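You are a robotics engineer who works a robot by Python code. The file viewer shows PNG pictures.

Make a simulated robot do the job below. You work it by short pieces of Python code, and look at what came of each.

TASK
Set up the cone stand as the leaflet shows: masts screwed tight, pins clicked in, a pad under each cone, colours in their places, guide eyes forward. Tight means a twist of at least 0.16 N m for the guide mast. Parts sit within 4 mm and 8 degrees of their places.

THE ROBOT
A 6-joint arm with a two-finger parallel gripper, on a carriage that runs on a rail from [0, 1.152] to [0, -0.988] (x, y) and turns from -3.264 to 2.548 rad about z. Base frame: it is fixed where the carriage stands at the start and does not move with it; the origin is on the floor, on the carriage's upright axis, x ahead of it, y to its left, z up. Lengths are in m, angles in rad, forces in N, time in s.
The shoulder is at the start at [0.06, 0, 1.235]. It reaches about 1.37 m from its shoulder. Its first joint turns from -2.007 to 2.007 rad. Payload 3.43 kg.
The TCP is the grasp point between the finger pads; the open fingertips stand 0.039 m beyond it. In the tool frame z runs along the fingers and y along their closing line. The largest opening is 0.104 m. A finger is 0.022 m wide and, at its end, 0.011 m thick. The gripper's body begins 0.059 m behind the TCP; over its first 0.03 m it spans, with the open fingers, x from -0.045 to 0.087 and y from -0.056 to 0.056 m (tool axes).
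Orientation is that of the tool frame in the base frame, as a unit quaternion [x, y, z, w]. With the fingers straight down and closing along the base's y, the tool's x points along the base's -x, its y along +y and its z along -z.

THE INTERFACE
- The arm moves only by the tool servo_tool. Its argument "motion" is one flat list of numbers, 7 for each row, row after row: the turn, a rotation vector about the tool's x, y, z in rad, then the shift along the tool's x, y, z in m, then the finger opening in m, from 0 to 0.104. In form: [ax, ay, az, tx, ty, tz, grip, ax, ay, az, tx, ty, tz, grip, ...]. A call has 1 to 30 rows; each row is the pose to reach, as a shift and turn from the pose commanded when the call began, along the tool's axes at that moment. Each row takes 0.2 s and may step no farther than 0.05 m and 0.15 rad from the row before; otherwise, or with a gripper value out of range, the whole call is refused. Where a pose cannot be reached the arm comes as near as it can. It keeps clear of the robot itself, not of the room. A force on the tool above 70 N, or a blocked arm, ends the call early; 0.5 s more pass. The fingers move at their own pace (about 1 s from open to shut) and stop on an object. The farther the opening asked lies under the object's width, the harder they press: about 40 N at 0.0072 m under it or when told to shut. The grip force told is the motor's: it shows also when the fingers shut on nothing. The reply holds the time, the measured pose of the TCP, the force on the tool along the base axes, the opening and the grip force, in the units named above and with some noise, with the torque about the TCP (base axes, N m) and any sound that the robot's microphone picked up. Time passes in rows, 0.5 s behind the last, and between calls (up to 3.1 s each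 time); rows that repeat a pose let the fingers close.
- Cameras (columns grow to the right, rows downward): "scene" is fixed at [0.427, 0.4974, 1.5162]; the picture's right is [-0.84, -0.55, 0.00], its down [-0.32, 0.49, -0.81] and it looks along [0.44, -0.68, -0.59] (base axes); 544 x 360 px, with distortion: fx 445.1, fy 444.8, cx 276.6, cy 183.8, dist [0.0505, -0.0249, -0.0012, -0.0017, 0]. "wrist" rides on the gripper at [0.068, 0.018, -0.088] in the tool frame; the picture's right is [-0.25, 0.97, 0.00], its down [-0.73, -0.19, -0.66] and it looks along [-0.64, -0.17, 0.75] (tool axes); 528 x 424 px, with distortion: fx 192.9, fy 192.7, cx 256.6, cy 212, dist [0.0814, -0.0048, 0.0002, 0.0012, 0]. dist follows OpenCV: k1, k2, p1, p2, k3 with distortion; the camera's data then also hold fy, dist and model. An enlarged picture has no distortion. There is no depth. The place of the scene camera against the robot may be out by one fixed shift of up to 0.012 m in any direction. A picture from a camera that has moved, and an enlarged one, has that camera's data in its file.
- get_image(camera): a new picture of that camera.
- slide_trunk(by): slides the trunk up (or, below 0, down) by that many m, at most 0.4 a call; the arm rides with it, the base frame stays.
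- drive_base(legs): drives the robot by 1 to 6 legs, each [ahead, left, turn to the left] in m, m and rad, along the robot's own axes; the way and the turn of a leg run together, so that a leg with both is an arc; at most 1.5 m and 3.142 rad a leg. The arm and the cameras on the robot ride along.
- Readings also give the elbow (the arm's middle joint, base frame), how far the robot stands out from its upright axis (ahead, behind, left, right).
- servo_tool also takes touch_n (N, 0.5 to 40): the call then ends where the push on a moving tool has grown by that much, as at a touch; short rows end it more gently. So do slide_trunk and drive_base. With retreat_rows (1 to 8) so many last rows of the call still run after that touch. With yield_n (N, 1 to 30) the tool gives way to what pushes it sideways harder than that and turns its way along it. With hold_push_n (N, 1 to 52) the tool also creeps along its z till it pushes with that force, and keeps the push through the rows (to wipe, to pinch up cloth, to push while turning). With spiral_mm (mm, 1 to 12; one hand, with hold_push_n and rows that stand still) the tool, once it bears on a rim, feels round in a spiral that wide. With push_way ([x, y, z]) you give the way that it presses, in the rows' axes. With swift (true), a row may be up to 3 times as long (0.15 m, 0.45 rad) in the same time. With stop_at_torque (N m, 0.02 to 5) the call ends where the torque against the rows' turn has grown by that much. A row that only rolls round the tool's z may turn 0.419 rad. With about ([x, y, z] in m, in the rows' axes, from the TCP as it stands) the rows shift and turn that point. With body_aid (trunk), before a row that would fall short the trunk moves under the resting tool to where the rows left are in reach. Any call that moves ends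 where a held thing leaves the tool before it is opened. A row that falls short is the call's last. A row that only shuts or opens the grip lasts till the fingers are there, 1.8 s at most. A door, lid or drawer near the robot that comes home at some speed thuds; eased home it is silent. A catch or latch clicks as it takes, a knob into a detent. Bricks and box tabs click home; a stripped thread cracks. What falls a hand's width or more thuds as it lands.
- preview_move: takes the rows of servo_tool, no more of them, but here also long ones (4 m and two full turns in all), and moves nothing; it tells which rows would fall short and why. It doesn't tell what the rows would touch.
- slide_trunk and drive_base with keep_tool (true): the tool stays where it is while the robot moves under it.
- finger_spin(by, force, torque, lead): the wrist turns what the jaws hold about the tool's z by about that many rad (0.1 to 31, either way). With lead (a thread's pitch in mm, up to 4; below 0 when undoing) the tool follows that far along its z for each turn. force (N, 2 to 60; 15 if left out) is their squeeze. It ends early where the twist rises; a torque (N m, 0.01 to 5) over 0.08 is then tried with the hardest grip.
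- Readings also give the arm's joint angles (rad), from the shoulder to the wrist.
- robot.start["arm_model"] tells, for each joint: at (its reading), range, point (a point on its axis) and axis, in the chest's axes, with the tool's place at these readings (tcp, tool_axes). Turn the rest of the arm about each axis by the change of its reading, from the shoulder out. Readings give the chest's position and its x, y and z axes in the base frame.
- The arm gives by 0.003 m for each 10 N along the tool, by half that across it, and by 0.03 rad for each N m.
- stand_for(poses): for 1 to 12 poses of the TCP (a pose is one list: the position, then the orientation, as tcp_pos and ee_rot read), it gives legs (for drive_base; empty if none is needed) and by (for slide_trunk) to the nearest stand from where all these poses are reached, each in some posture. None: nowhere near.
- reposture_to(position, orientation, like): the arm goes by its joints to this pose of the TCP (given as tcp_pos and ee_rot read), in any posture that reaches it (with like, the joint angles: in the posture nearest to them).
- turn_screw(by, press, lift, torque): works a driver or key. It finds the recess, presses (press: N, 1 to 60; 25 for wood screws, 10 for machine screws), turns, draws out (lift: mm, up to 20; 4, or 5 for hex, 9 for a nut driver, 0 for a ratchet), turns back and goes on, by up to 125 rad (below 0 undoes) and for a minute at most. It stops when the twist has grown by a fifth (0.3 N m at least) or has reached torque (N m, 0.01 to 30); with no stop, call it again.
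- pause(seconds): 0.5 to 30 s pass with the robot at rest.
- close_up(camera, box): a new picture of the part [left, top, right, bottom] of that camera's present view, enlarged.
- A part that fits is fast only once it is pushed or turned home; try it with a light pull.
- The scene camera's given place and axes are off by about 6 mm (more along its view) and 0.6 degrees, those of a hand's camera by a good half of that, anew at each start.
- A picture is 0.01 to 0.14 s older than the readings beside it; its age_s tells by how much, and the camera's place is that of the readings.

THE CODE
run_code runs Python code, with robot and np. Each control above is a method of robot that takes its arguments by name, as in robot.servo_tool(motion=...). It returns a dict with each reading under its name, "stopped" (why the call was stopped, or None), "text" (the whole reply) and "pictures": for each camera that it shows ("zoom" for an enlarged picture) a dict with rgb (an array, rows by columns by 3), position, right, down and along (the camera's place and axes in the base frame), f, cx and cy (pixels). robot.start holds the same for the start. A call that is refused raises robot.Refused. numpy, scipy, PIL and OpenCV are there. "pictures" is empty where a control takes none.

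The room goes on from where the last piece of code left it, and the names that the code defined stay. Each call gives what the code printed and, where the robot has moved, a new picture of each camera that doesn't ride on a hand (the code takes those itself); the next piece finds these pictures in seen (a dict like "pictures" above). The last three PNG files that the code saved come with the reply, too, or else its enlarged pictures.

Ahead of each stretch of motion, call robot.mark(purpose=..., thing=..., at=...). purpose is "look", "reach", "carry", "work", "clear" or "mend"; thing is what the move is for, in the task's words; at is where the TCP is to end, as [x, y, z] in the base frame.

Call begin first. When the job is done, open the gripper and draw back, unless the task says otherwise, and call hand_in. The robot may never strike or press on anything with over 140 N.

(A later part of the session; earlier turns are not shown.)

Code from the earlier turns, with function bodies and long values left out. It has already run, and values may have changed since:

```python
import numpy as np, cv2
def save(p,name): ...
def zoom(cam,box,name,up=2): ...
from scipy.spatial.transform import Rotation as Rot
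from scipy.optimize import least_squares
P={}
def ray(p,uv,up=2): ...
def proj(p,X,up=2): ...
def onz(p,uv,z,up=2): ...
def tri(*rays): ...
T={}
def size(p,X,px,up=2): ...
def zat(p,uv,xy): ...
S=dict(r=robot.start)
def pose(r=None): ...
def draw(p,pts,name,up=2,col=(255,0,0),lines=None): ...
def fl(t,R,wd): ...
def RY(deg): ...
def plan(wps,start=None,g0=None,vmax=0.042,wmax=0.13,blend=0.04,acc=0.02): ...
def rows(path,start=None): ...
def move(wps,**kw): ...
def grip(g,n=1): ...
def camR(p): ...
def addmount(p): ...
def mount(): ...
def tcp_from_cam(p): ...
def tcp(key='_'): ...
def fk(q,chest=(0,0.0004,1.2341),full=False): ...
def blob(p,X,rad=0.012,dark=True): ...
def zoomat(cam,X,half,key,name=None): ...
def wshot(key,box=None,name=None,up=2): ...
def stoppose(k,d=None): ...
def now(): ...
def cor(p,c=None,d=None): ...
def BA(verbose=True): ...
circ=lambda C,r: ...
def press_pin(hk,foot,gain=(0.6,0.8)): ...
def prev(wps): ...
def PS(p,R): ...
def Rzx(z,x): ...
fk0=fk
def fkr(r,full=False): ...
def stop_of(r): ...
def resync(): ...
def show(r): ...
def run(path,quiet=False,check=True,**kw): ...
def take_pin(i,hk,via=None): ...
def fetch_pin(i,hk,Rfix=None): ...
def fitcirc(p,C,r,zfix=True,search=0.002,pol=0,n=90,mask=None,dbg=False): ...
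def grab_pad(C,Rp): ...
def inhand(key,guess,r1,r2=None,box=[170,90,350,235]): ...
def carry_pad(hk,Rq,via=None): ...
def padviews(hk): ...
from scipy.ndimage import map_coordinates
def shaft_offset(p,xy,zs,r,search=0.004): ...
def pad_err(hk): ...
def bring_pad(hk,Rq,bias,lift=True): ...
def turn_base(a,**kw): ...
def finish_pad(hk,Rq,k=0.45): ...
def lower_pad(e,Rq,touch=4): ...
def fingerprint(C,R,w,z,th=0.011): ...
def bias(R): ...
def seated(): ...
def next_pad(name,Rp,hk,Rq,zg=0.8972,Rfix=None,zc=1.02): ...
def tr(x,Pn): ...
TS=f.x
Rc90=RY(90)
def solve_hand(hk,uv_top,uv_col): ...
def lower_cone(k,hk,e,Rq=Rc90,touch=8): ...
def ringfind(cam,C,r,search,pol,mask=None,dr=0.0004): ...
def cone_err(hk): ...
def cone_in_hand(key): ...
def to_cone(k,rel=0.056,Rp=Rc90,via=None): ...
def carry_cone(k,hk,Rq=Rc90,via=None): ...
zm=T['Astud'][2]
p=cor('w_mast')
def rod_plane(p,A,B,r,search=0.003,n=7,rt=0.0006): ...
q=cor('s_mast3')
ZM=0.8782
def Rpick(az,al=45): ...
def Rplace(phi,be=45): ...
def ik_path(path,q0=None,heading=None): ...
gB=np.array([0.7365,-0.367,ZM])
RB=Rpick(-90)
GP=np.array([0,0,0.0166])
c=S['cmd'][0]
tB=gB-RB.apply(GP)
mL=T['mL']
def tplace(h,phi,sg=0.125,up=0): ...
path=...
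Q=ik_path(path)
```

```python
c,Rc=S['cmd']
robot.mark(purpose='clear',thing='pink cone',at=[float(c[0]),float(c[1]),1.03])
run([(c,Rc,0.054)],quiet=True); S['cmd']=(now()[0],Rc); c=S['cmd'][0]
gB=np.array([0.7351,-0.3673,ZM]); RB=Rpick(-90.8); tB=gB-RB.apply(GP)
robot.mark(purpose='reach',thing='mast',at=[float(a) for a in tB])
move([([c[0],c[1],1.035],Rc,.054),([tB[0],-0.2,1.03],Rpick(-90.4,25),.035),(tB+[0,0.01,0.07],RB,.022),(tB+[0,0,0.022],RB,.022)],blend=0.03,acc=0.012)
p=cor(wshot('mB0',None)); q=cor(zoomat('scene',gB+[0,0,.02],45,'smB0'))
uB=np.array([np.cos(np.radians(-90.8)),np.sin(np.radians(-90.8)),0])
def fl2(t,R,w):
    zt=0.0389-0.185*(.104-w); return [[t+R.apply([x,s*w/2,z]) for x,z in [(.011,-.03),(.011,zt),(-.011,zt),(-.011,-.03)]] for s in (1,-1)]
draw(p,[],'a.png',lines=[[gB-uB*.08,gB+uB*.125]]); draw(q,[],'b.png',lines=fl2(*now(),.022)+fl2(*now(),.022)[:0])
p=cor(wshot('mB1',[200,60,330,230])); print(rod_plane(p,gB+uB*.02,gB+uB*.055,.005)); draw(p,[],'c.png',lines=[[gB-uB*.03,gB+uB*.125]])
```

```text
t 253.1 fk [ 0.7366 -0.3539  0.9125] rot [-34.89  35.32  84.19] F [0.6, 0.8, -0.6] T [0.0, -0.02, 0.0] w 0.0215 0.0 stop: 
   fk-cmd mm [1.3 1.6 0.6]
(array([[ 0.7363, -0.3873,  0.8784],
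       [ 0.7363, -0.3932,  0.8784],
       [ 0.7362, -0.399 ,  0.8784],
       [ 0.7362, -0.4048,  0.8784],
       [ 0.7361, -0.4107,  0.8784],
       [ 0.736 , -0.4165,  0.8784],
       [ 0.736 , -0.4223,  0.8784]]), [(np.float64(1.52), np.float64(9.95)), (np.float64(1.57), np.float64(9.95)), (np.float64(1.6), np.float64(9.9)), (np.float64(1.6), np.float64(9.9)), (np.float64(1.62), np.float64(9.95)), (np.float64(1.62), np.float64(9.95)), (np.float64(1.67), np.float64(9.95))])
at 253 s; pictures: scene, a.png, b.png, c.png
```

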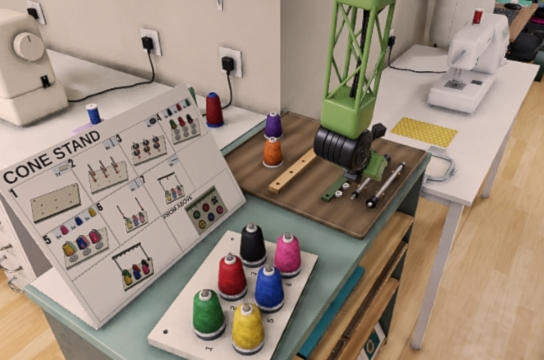

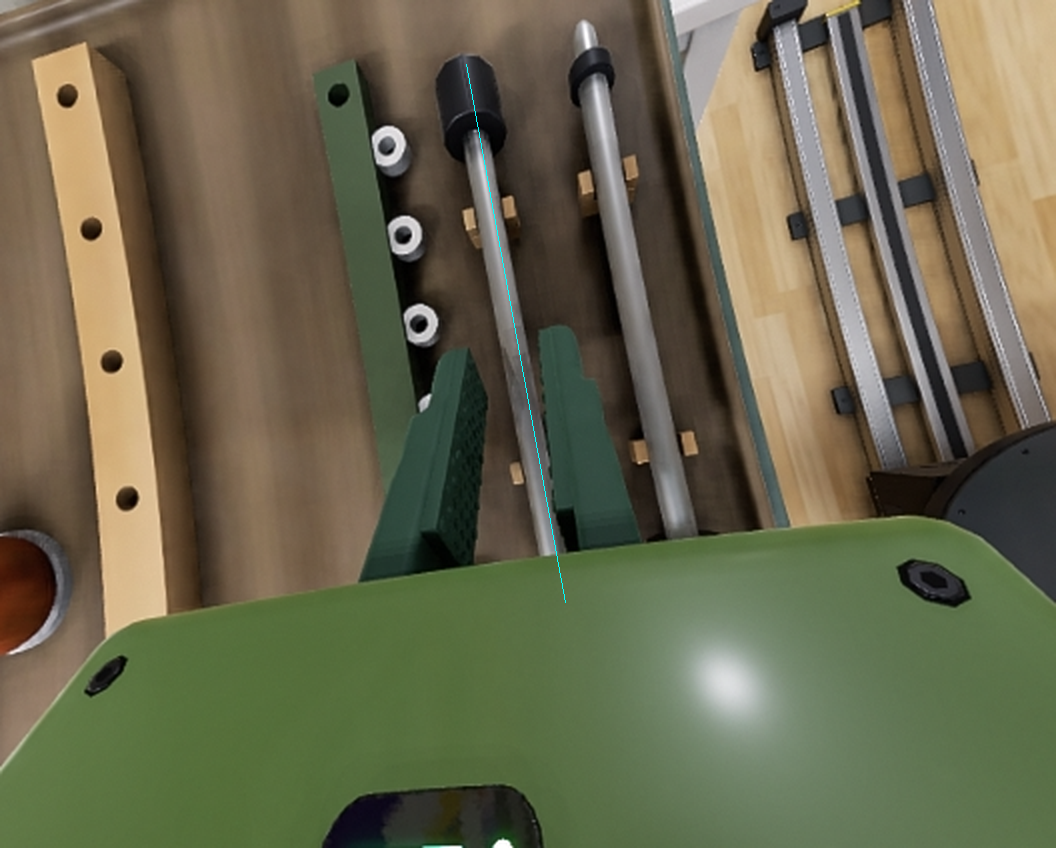

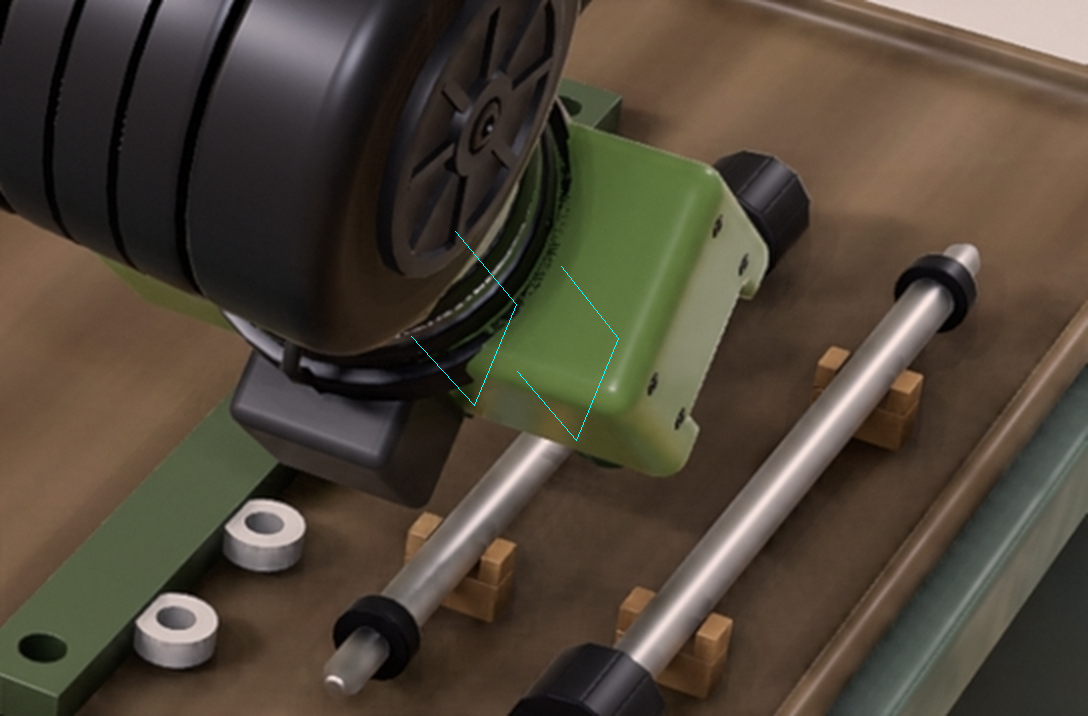

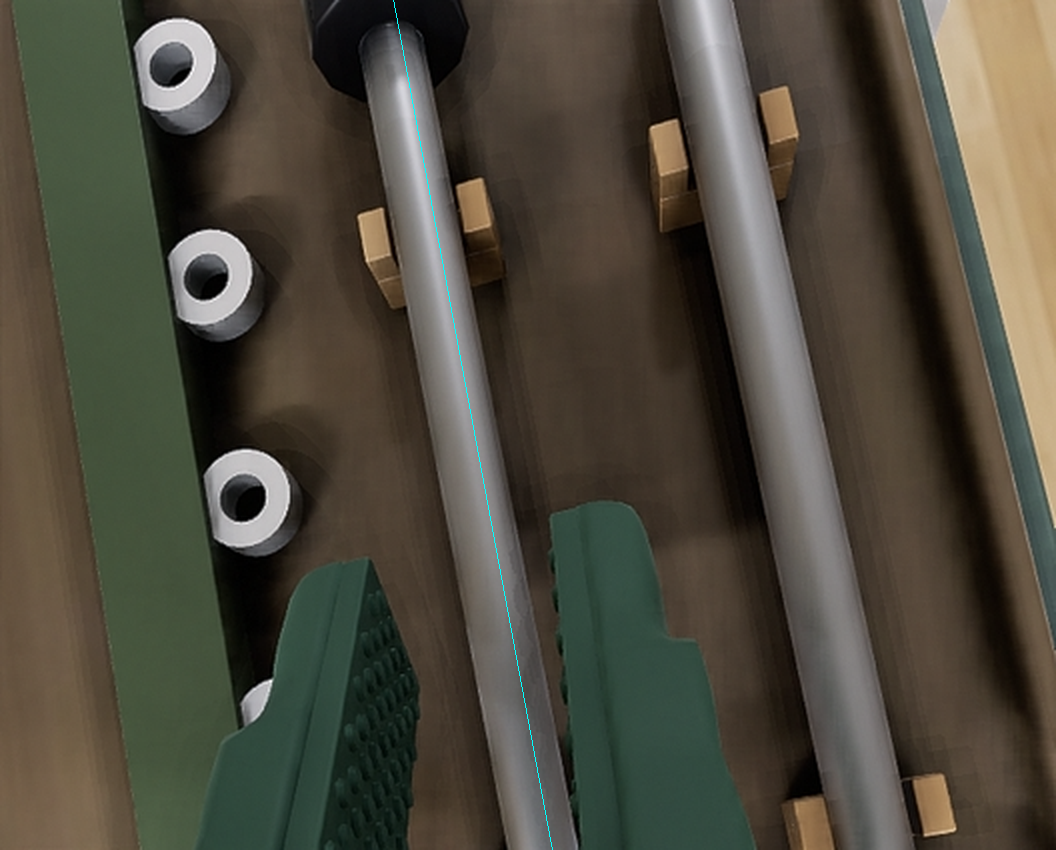

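```python
p=cor('mB0'); H=np.array([onz(p,uv,.8772) for uv in [(66.5,95.5),(91,229),(111,361),(127,498)]]); print(H,np.linalg.norm(np.diff(H,axis=0),axis=1))
sc=np.linalg.norm(H[0]-H[-1])/.18; print('camera truly higher by mm',(p['position'][2]-.8772)*(1/sc-1)*1e3)
p=cor('mB1'); E=np.array([onz(p,uv,.8713) for uv in [(171,64),(206,276),(243,497)]]); print(E,np.linalg.norm(np.diff(E,axis=0),axis=1))
print('knob top face',onz(p,(391,48),ZM), 'bar hole',onz(cor('mB0'),(338,95),.8733))
```

```text
[[ 0.9114 -0.5377  0.8772]
 [ 0.9119 -0.4771  0.8772]
 [ 0.9125 -0.4172  0.8772]
 [ 0.9129 -0.3567  0.8772]] [0.0605 0.06   0.0605]
camera truly higher by mm -0.7616501872081283
[[ 0.7736 -0.4796  0.8713]
 [ 0.7741 -0.4416  0.8713]
 [ 0.7746 -0.4034  0.8713]] [0.0381 0.0382]
knob top face [ 0.7356 -0.4636  0.8782] bar hole [ 0.7896 -0.5047  0.8733]
at 253 s; pictures: none, as the robot has not moved
```

```python
r=run([(tB+[0.0004,0,0.011],RB,.020),(tB+[0.0006,0,0.0],RB,.019)],touch_n=4)
assert not r['stopped']
r=grip(0.0)
p=cor(wshot('mB2',[200,0,330,230],'a.png')); t,R=now()
pts,ws=rod_plane(p,gB+uB*.02+[.0015,0,0],gB+uB*.055+[.0015,0,0],.005); print(ws)
```

```text
t 254.5 fk [ 0.7367 -0.354   0.8904] rot [-34.87  35.41  84.1 ] F [0.2, 0.6, 2.3] T [0.0, -0.05, 0.03] w 0.0196 0.0 stop: 
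   fk-cmd mm [0.9 1.5 0.5]
t 255.2 fk [ 0.7373 -0.3543  0.8902] rot [-34.98  35.33  84.2 ] F [-0.9, -1.0, 0.9] T [-0.01, -0.02, 0.03] w 0.01 39.3 stop: 
   | mean force: [-0.6, -0.14, 1.06]
   fk-cmd mm [1.4 1.3 0.3]
[(np.float64(1.07), np.float64(10.05)), (np.float64(1.1), np.float64(10.0)), (np.float64(1.12), np.float64(9.95)), (np.float64(1.12), np.float64(10.05)), (np.float64(1.12), np.float64(10.05)), (np.float64(1.15), np.float64(10.1)), (np.float64(1.17), np.float64(10.15))]
at 255 s; pictures: scene, a.png
```

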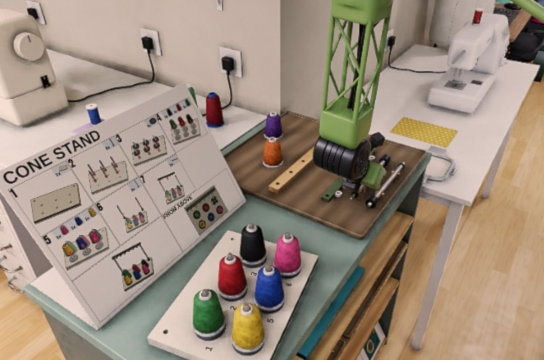

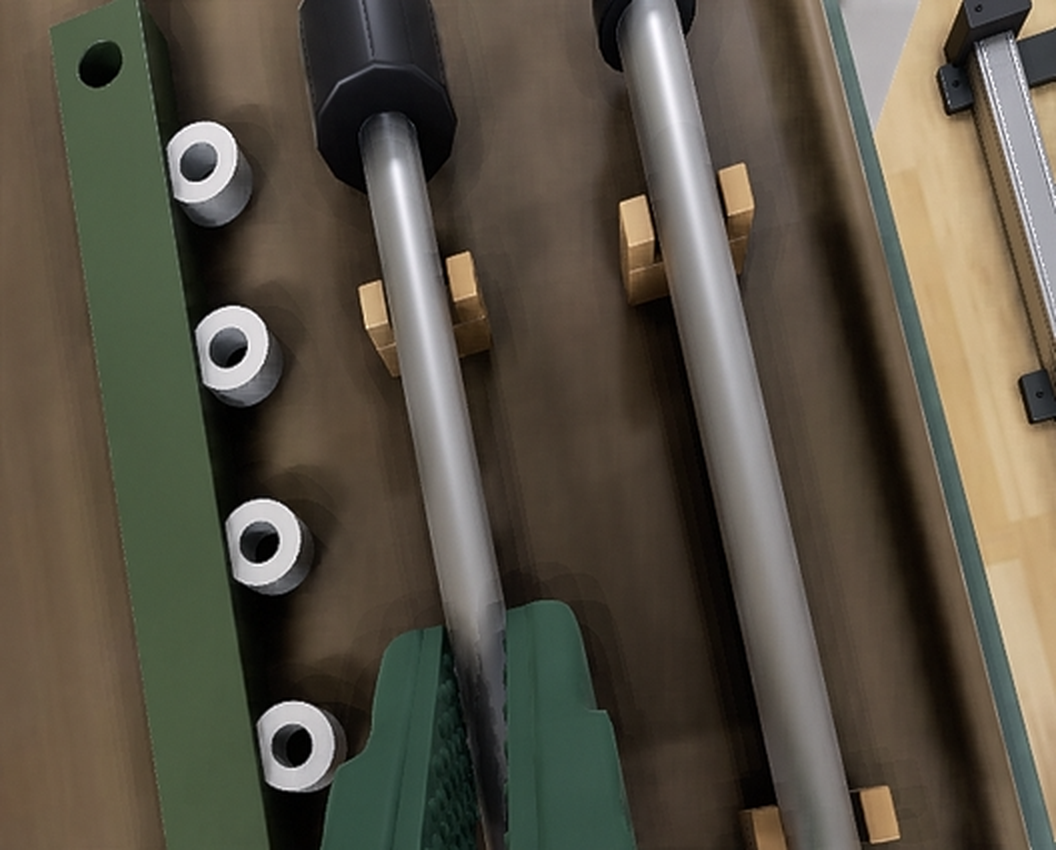

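```python
t,R=now(); MB=dict(grip=R.inv().apply(np.array([0.7377,-0.3673,ZM+.0005])-t),m=R.inv().apply(uB))
kn=onz(cor('mB2'),(387,131),ZM+.0005); MB['knob']=R.inv().apply(kn-t); print(MB,(MB['knob']-MB['grip'])@MB['m'])
S['cmd']=(S['cmd'][0]+[.0008,.0008,0],RB); c=S['cmd'][0]
robot.mark(purpose='carry',thing='mast',at=[float(a) for a in tplace(mL,-40)[0]])
r=move([(c+[0,0,0.03],RB,0),(c+[0.005,0.015,0.07],RB,0)],acc=0.012,blend=0.015)
p=cor(wshot('mB3',[200,0,330,230],'a.png'))
```

```text
{'grip': array([ 0.001 , -0.0005,  0.0174]), 'm': array([0.7065, 0.0012, 0.7077]), 'knob': array([ 0.0706, -0.0003,  0.0871])} 0.09850576896923519
t 256.5 fk [ 0.7414 -0.3397  0.9584] rot [-34.74  35.39  84.25] F [0.7, 0.0, -0.8] T [0.03, -0.01, -0.01] w 0.01 40.3 stop: 
   fk-cmd mm [-0.2  0.1 -1.5]
at 256 s; pictures: scene, a.png
```

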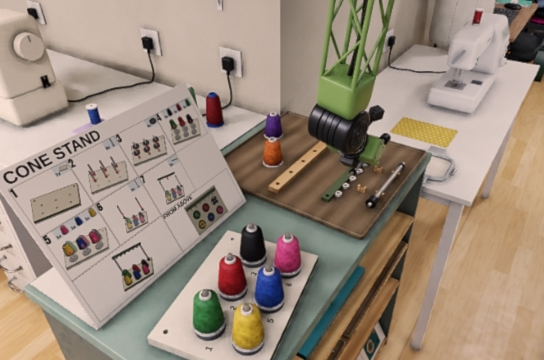

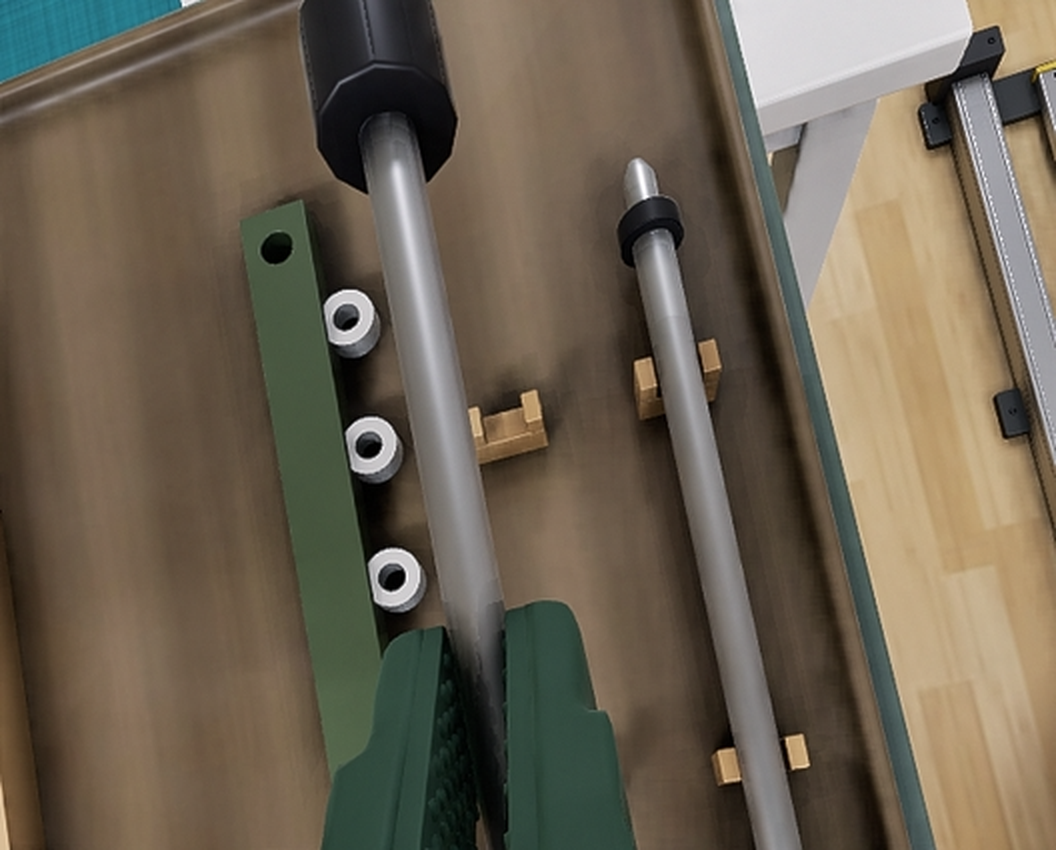

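```python
def mpose(M,h,phi,up):
    """hand pose with the mast upright, its stud end 'up' above the hole"""
    R=Rplace(phi); a=R.apply(M['m']); ax=np.cross(a,[0,0,-1]); R=Rot.from_rotvec(ax)*R
    return h+[0,0,up]-R.apply(M['stud']),R
MB['stud']=MB['knob']+MB['m']*0.0292
PH=-42
wp=[([0.785,-0.17,1.13],Rplace(-70),0),(*mpose(MB,mL,PH,0.115),0),(*mpose(MB,mL,PH,0.012),0)]
path=plan(wp,blend=0.05,acc=0.012)
for (p_,R_,g),q_ in zip(path,ik_path(path)): print(np.round(p_+R_.apply(MB['stud']),3),np.round(q_,2))
print(robot.preview_move(motion=rows(path))['text'])
```

```text
[ 0.742 -0.476  0.947] [ 0.17  1.    0.    2.02 -1.68  0.73 -0.2 ]
[ 0.746 -0.466  0.945] [ 0.17  0.97  0.    2.02 -1.62  0.65 -0.28]
[ 0.751 -0.449  0.942] [ 0.18  0.93  0.    2.01 -1.5   0.54 -0.45]
[ 0.756 -0.43   0.939] [ 0.19  0.9   0.    2.   -1.28  0.44 -0.7 ]
[ 0.761 -0.408  0.937] [ 0.2   0.87  0.    1.98 -0.96  0.38 -1.05]
[ 0.765 -0.385  0.936] [ 0.22  0.85  0.    1.96 -0.57  0.37 -1.47]
[ 0.769 -0.359  0.937] [ 0.23  0.84  0.    1.93 -0.22  0.42 -1.84]
[ 0.772 -0.333  0.939] [ 0.24  0.83  0.    1.9   0.03  0.51 -2.12]
[ 0.775 -0.305  0.942] [ 0.25  0.82  0.    1.87  0.21  0.61 -2.31]
[ 0.777 -0.276  0.948] [ 0.26  0.82  0.    1.84  0.33  0.73 -2.44]
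[ 0.779 -0.246  0.956] [ 0.27  0.83  0.    1.81  0.42  0.85 -2.53]
[ 0.78  -0.216  0.965] [ 0.28  0.84  0.    1.78  0.49  0.98 -2.61]
[ 0.781 -0.185  0.977] [ 0.28  0.85  0.    1.75  0.56  1.1  -2.67]
[ 0.783 -0.147  0.986] [ 0.27  0.86  0.    1.73  0.61  1.2  -2.71]
[ 0.788 -0.114  0.99 ] [ 0.22  0.86  0.    1.73  0.6   1.2  -2.71]
[ 0.794 -0.074  0.99 ] [ 0.17  0.86  0.    1.73  0.61  1.2  -2.71]
[ 0.8   -0.034  0.991] [ 0.11  0.86  0.    1.72  0.61  1.21 -2.7 ]
[0.806 0.005 0.992] [ 0.06  0.87  0.    1.71  0.61  1.21 -2.69]
[0.812 0.045 0.992] [ 0.    0.87  0.    1.69  0.61  1.22 -2.69]
[0.818 0.085 0.993] [-0.05  0.88  0.    1.66  0.6   1.24 -2.67]
[0.824 0.125 0.993] [-0.1   0.89  0.    1.63  0.6   1.26 -2.66]
[0.83  0.164 0.994] [-0.15  0.9   0.    1.59  0.6   1.28 -2.65]
[0.835 0.198 0.988] [-0.2   0.92  0.    1.56  0.59  1.29 -2.64]
[0.837 0.215 0.965] [-0.22  0.95  0.    1.54  0.59  1.28 -2.65]
[0.838 0.217 0.93 ] [-0.22  0.99  0.    1.54  0.6   1.25 -2.67]
[0.838 0.217 0.904] [-0.22  1.02  0.    1.54  0.61  1.23 -2.68]
[0.838 0.217 0.891] [-0.22  1.04  0.    1.53  0.61  1.22 -2.69]
every row is in reach
at 256 s; pictures: scene
```

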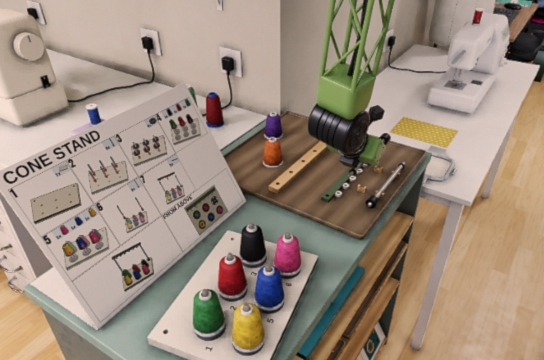

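```python
wp=[([0.83,-0.17,1.135],Rplace(-70),0),(*mpose(MB,mL,PH,0.118),0),(*mpose(MB,mL,PH,0.012),0)]
r=move(wp,blend=0.05,acc=0.012)
t,R=now(); p=cor(wshot('mB4',[180,0,310,104])); q=cor(zoomat('scene',mL+[0,0,.03],45,'smB4')); q2=cor(zoomat('scene',mL+[0,0,.13],100,'smB5'))
K=t+R.apply(MB['knob']); ax=R.apply(MB['m'])
L=[circ(K,.012),circ(K+ax*.0205,.012),circ(K+ax*.0292,.004),circ(mL,.0042),[K-ax*.186,K+ax*.03]]
draw(p,[],'a.png',lines=L); draw(q,[],'b.png',lines=L); draw(q2,[],'c.png',lines=L)
```

```text
t 262.6 fk [0.8466 0.2103 1.0325] rot [ 53.22 -20.49 129.39] F [-1.2, 0.6, -0.6] T [0.0, 0.0, 0.03] w 0.01 39.8 stop: 
   fk-cmd mm [0.6 1.  0.3]
at 263 s; pictures: scene, a.png, b.png, c.png
```

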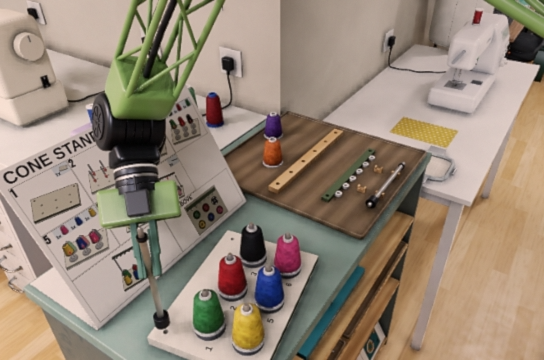

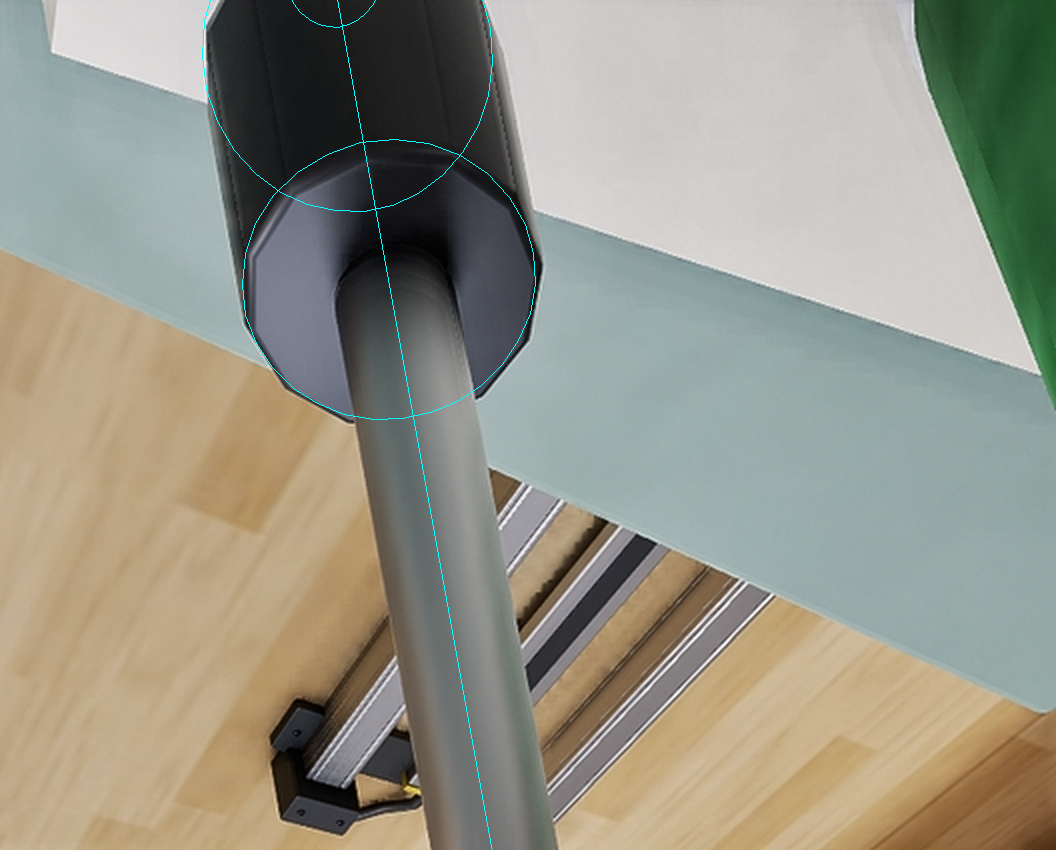

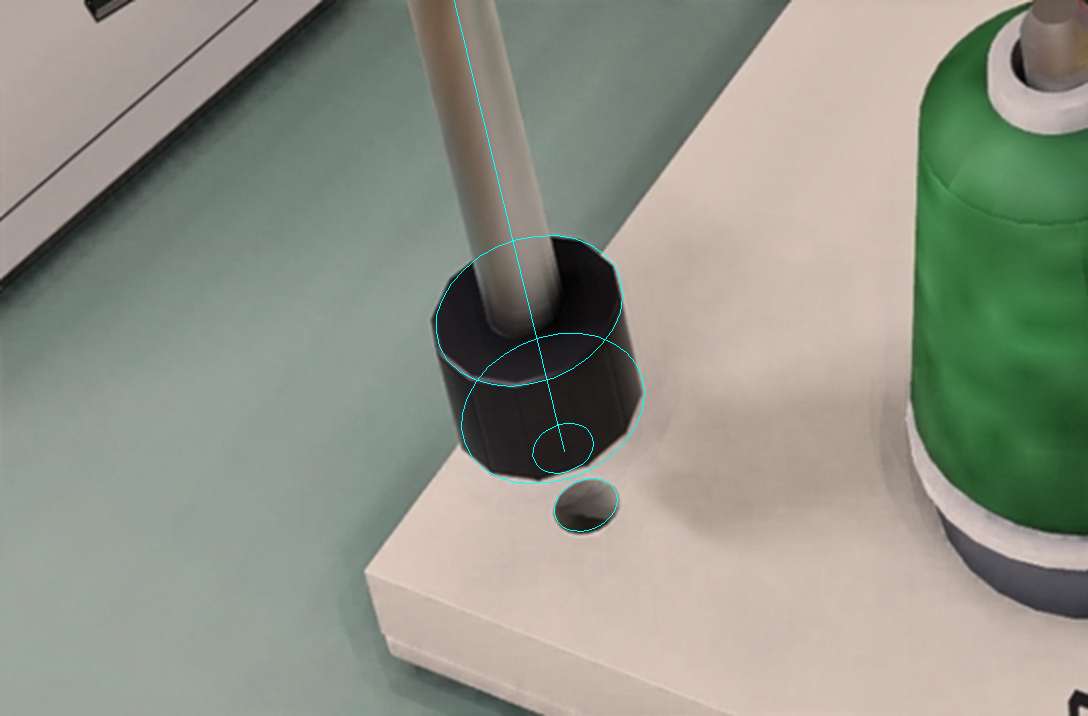

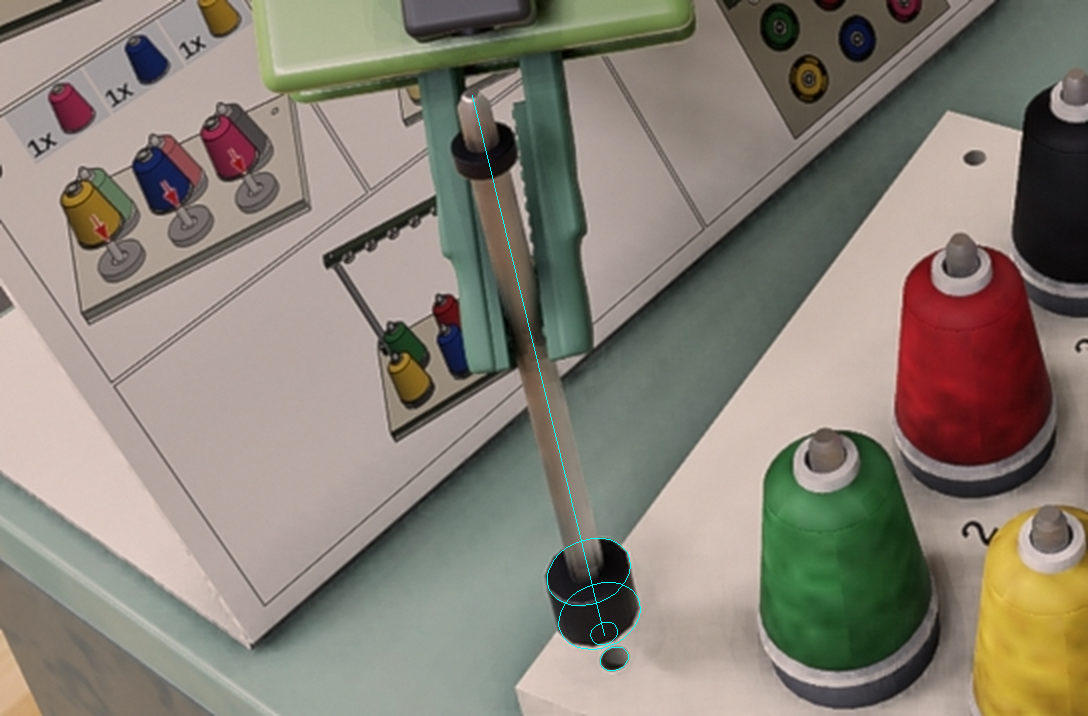

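```python
o,d=ray(p,(392,284)); kw=o+d*((K-o)@d); print('knob shift in hand',(kw-K)*1e3)
def res(dd): return np.r_[(proj(q,kw+dd)-(526,311))/7.5,(proj(p,T['cornerBL']-dd)-(52,51))/10]
f=least_squares(res,np.zeros(3),x_scale=1e-3); print(f.x*1e3,f.fun)
stud=kw+f.x+ax*.0292; print('stud',stud,'hole-stud mm',(mL-stud)*1e3,'axis',ax)
print('hole now',blob(P['smB4'],mL,0.005), proj(q,mL), 'corner',onz(q,(365,571),.8794),T['cornerBL'])
```

```text
knob shift in hand [ 0.046  -0.399  -0.3277]
[ 2.3079 -0.6147 -2.6625] [-0.0382 -0.0027 -0.0333  0.0132]
stud [0.8411 0.2171 0.8888] hole-stud mm [-3.3845  0.3648 -9.3029] axis [ 0.0029 -0.0022 -1.    ]
hole now ((585.923957824707, 506.8539352416992), array([0.0071, 0.0091])) [585.9581 504.8791] corner [0.8553 0.2411 0.8794] [0.8554 0.2412 0.8795]
at 263 s; pictures: none, as the robot has not moved
```

```python
MB['knob']=R.inv().apply(kw-t); MB['stud']=MB['knob']+MB['m']*.0292; S['d']=f.x.copy()
c=S['cmd'][0]+np.r_[(mL-stud)[:2]+0.3*(now()[0]-S['cmd'][0])[:2],0]; Rm=S['cmd'][1]; z0=now()[0][2]; gap=stud[2]-mL[2]
robot.mark(purpose='carry',thing='mast',at=[float(c[0]),float(c[1]),float(c[2]-gap-0.003)])
r=run([(c-[0,0,.002],Rm,0),(c-[0,0,.005],Rm,0)]+[(c-[0,0,z],Rm,0) for z in np.arange(0.008,0.024,0.002)],touch_n=4)
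print('stud depth mm',(z0-now()[0][2]-gap)*1e3)
def mastviews(M,h):
    t,R=now(); p=cor(wshot('mw',[180,0,310,104])); q=cor(zoomat('scene',h+[0,0,.03],45,'ms'))
    L=[circ(h+[0,0,.0205],.012),circ(h,.012),[h,h+[0,0,.2]]]
    draw(p,[],'a.png'); draw(q,[],'b.png',lines=L); return p,q
p,q=mastviews(MB,mL)
```

```text
t 264.9 fk [0.8431 0.2098 1.0158] rot [ 53.43 -20.42 129.25] F [-1.0, -0.3, 0.6] T [0.0, 0.03, -0.01] w 0.01 40.3 stop: stopped in row 9: the force on the tool changed by as much as was aske
   fk-cmd mm [-0.1 -0.   0.1]
stud depth mm 7.399711443074497
at 265 s; pictures: scene, a.png, b.png
```

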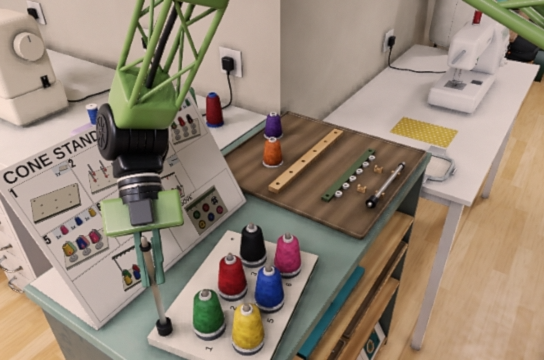

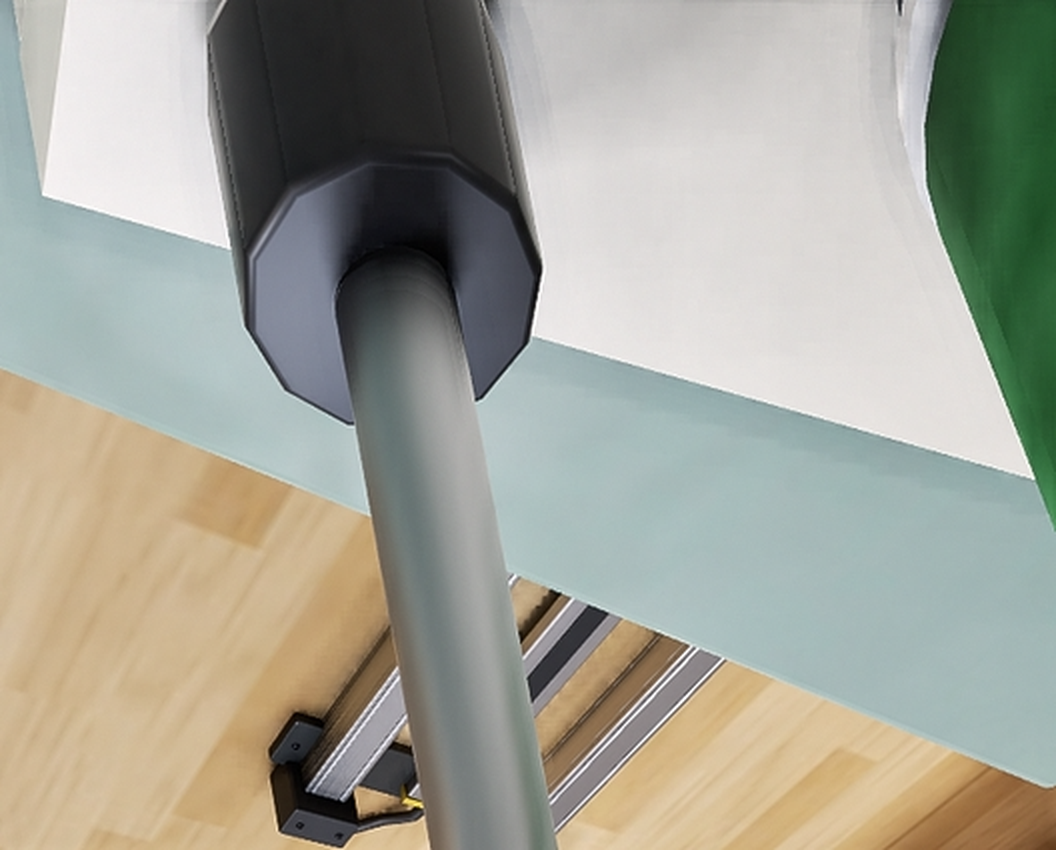

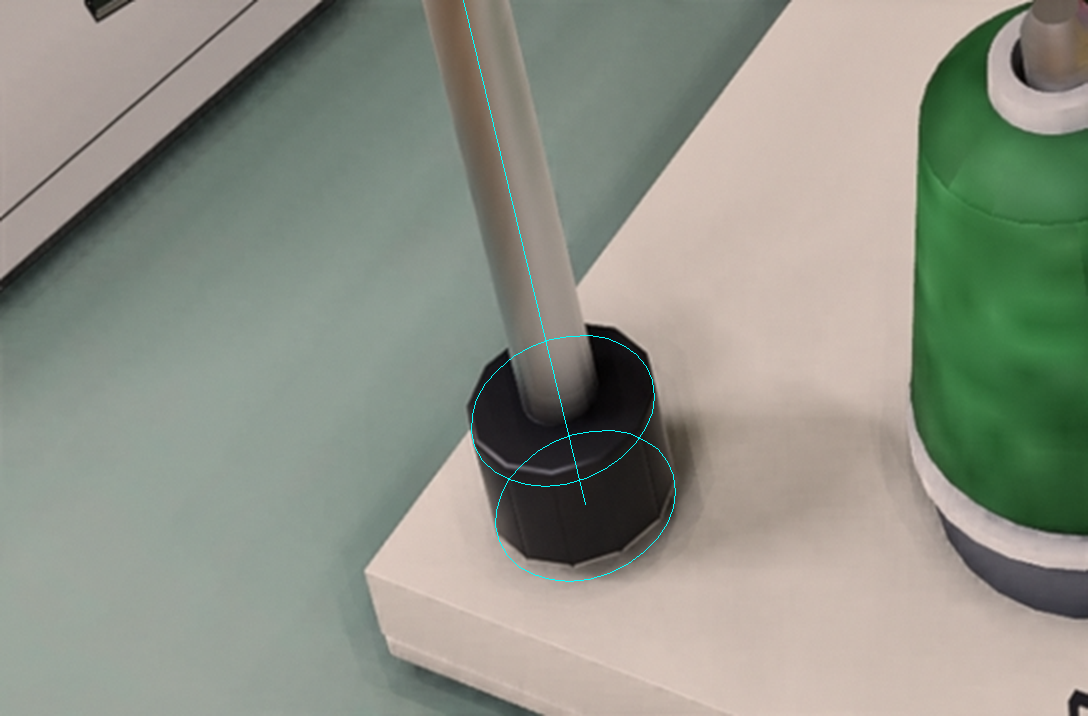

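```python
S['cmd']=(now()[0],Rm)
def sweep(M,deg,push=0.001,**kw):
    c,Rm=S['cmd']; A=c+Rm.apply(M['knob']-M['m']*0.098+[0.0016,0,0]); n=int(np.ceil(abs(deg)/6.5))+1
    fr=(1-np.cos(np.linspace(0,np.pi,n+1)[1:]))/2*0.4+np.linspace(0,1,n+1)[1:]*0.6; path=[]
    for f_ in fr:
        Z=Rot.from_euler('z',deg*f_,degrees=True); path.append((A+Z.apply(c-A)-[0,0,push*min(1,f_*4)],Z*Rm,0))
    robot.mark(purpose='work',thing='mast',at=[float(a) for a in path[-1][0]])
    return run(path,**kw)
r=sweep(MB,-68,touch_n=10)
print(r['joint angles'])
p,q=mastviews(MB,mL)
```

```text
t 266.9 fk [0.838  0.207  1.0156] rot [ 41.73 -31.11 100.34] F [-2.5, 0.6, 0.2] T [-0.04, 0.19, 0.0] w 0.01 40.2 stop: stopped in row 7: the force on the tool changed by as much as was aske
   fk-cmd mm [-0.4  0.2 -0.1]
[-0.176, 0.993, 0.0, 1.752, 1.04, 0.935, -2.653]
at 267 s; pictures: scene, a.png, b.png
```

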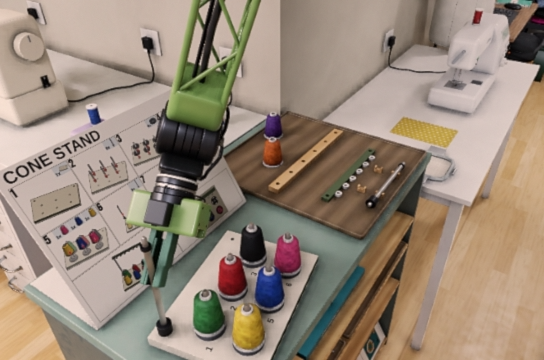

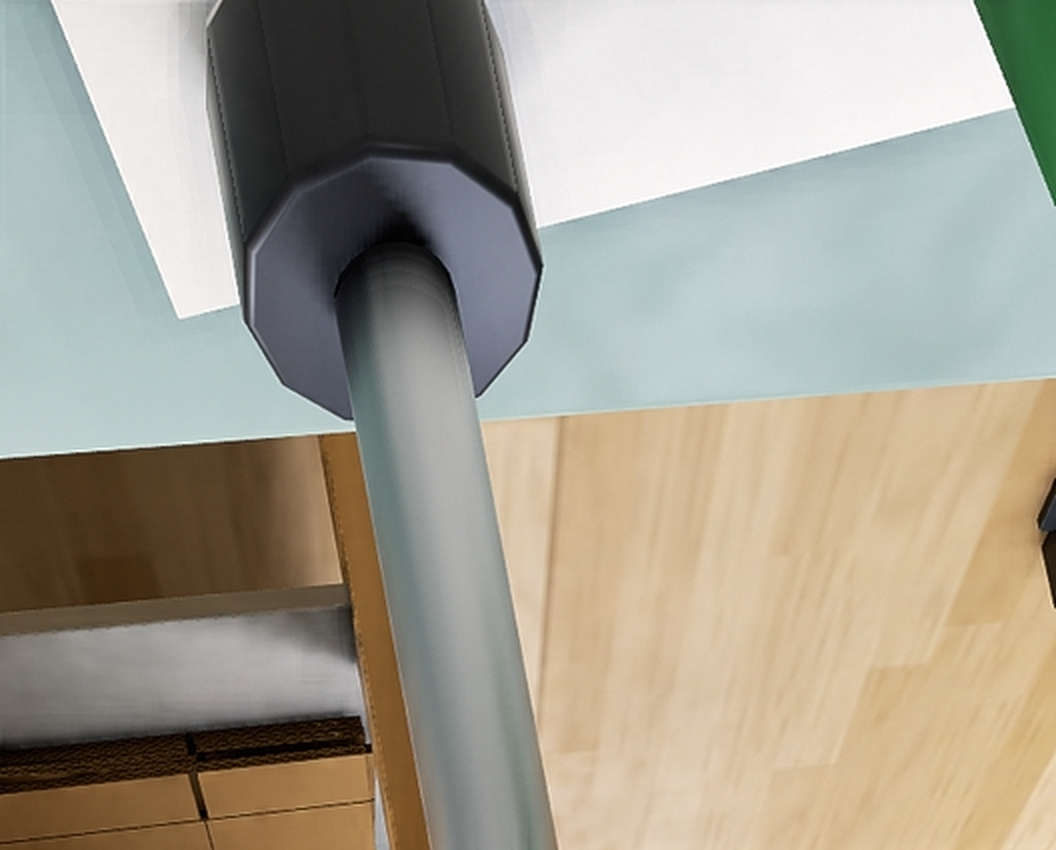

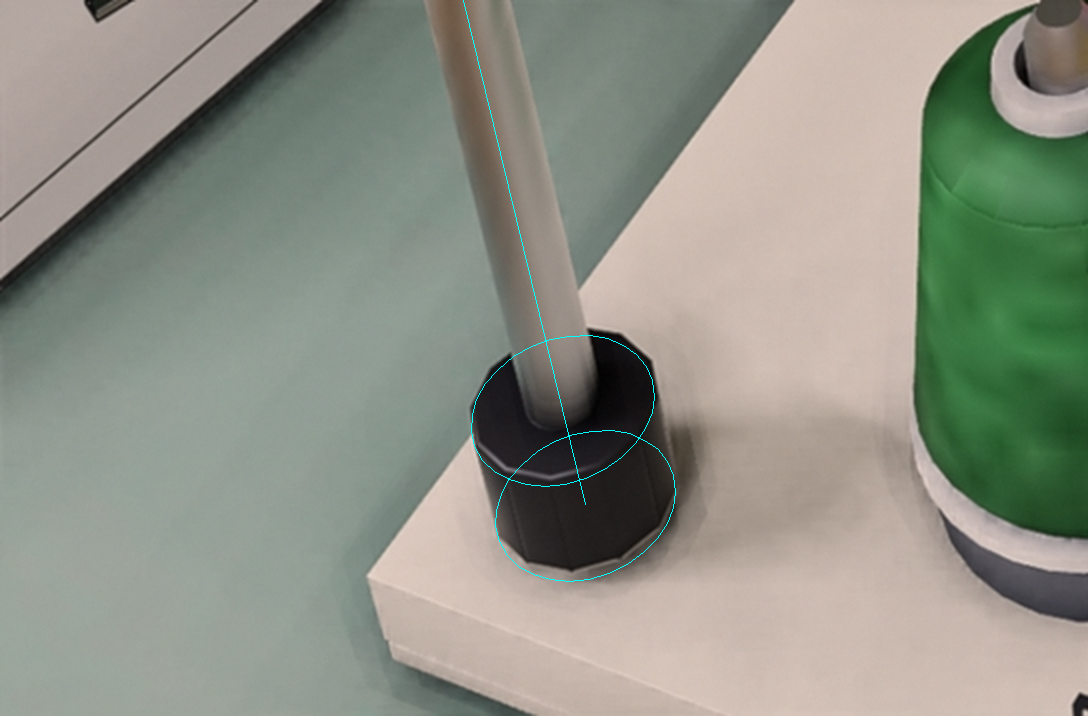

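```python
Rm=now()[1]; S['cmd']=(now()[0],Rm); z0=now()[0][2]
robot.mark(purpose='work',thing='mast',at=[float(a) for a in S['cmd'][0]+[0,0,.002]])
r=run([(S['cmd'][0]+[-0.0004,0,0.002],Rm,0)]*2); print('rose',(now()[0][2]-z0)*1e3)
p,q=mastviews(MB,mL)
```

```text
t 267.3 fk [0.8383 0.2065 1.0154] rot [ 41.67 -31.05 100.22] F [-1.6, -2.0, -2.0] T [-0.11, 0.2, 0.05] w 0.01 39.7 stop: 
   fk-cmd mm [ 0.6 -0.5 -2.2]
rose -0.19234069463669456
at 267 s; pictures: scene, a.png, b.png
```

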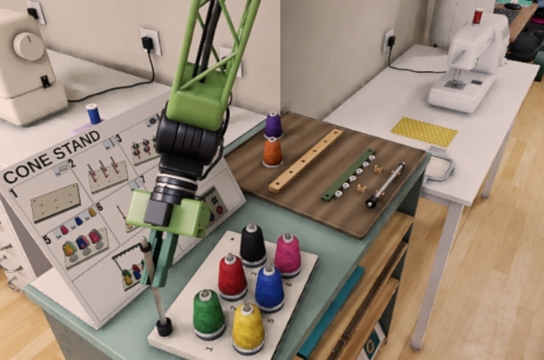

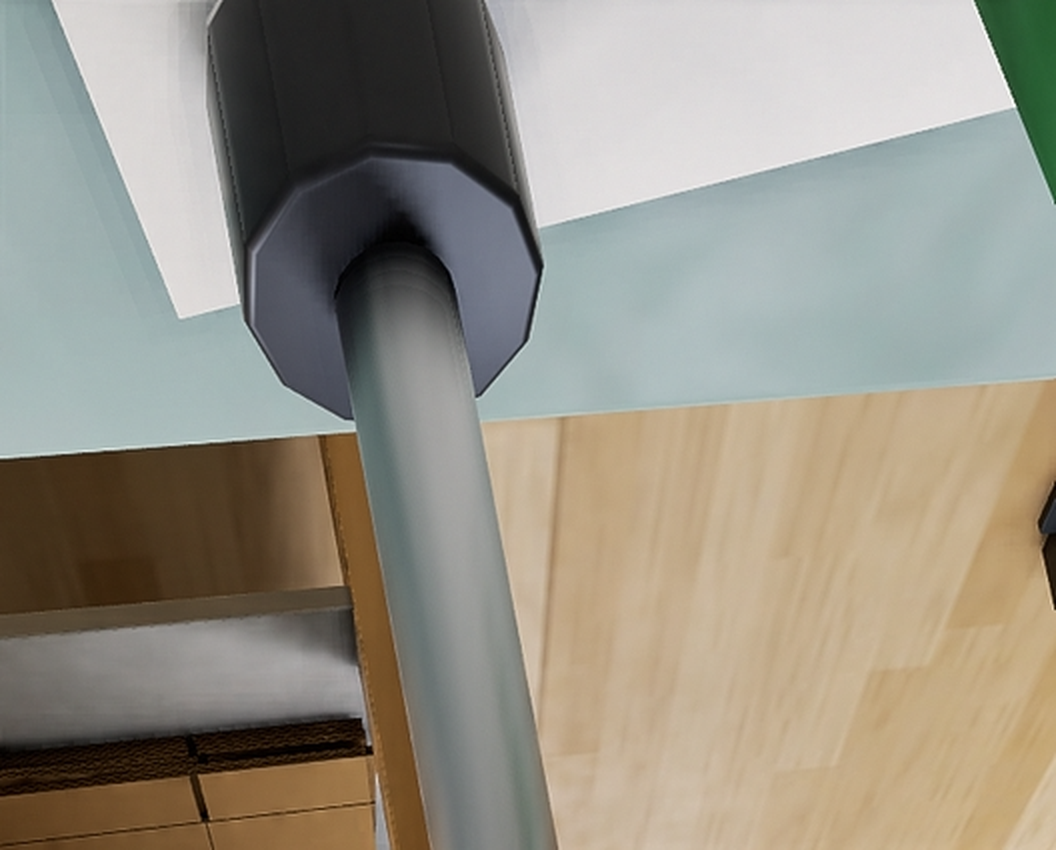

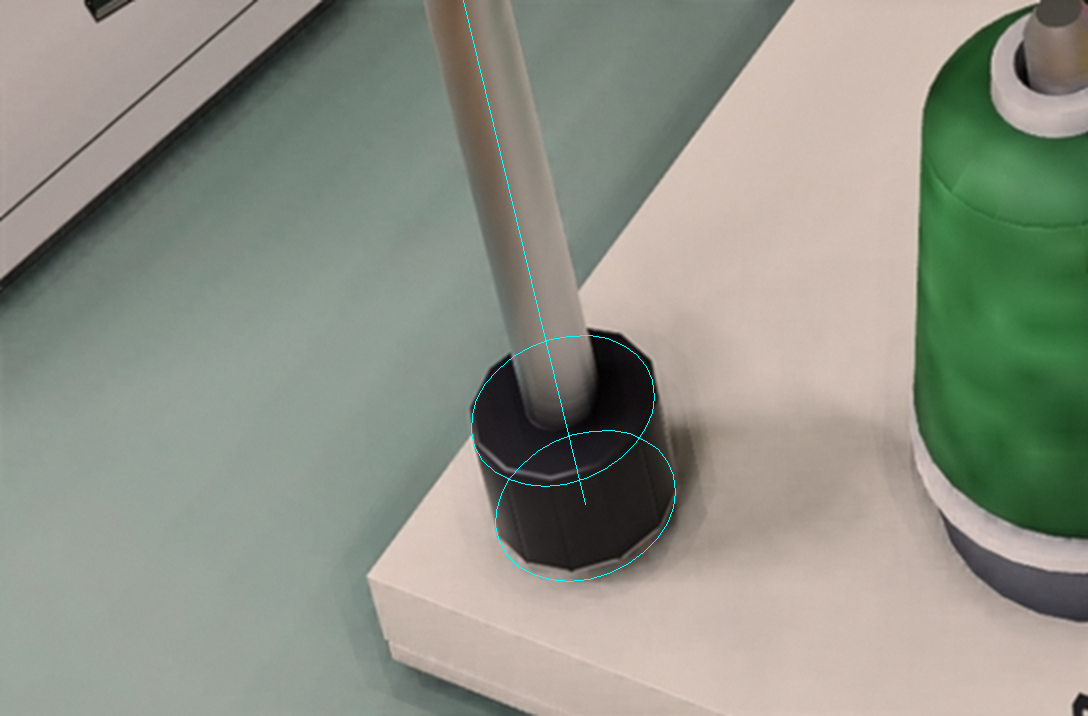

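```python
c,Rm=S['cmd']
robot.mark(purpose='reach',thing='mast',at=[float(mL[0]),float(mL[1]),1.078])
run([(c-[0,0,.002],Rm,0.032)])
q2=cor(zoomat('scene',mL+[0,0,.13],100,'smB5')); mL2=mL+[-0.0006,0.0003,0]
draw(q2,[],'c.png',lines=[[mL2,mL2+[0,0,.209]],circ(mL2+[0,0,.192],.008)])
t,R=now(); a=-R.apply([0,0,1]); PHI=np.degrees(np.arctan2(a[1],a[0])); print(PHI)
```

```text
t 268.1 fk [0.8391 0.2073 1.0142] rot [ 41.47 -31.61 100.46] F [0.3, -0.4, -0.3] T [-0.01, 0.0, -0.01] w 0.0316 0.1 stop: 
   fk-cmd mm [ 1.5  0.4 -1.3]
-73.92931357894564
at 268 s; pictures: scene, c.png
```

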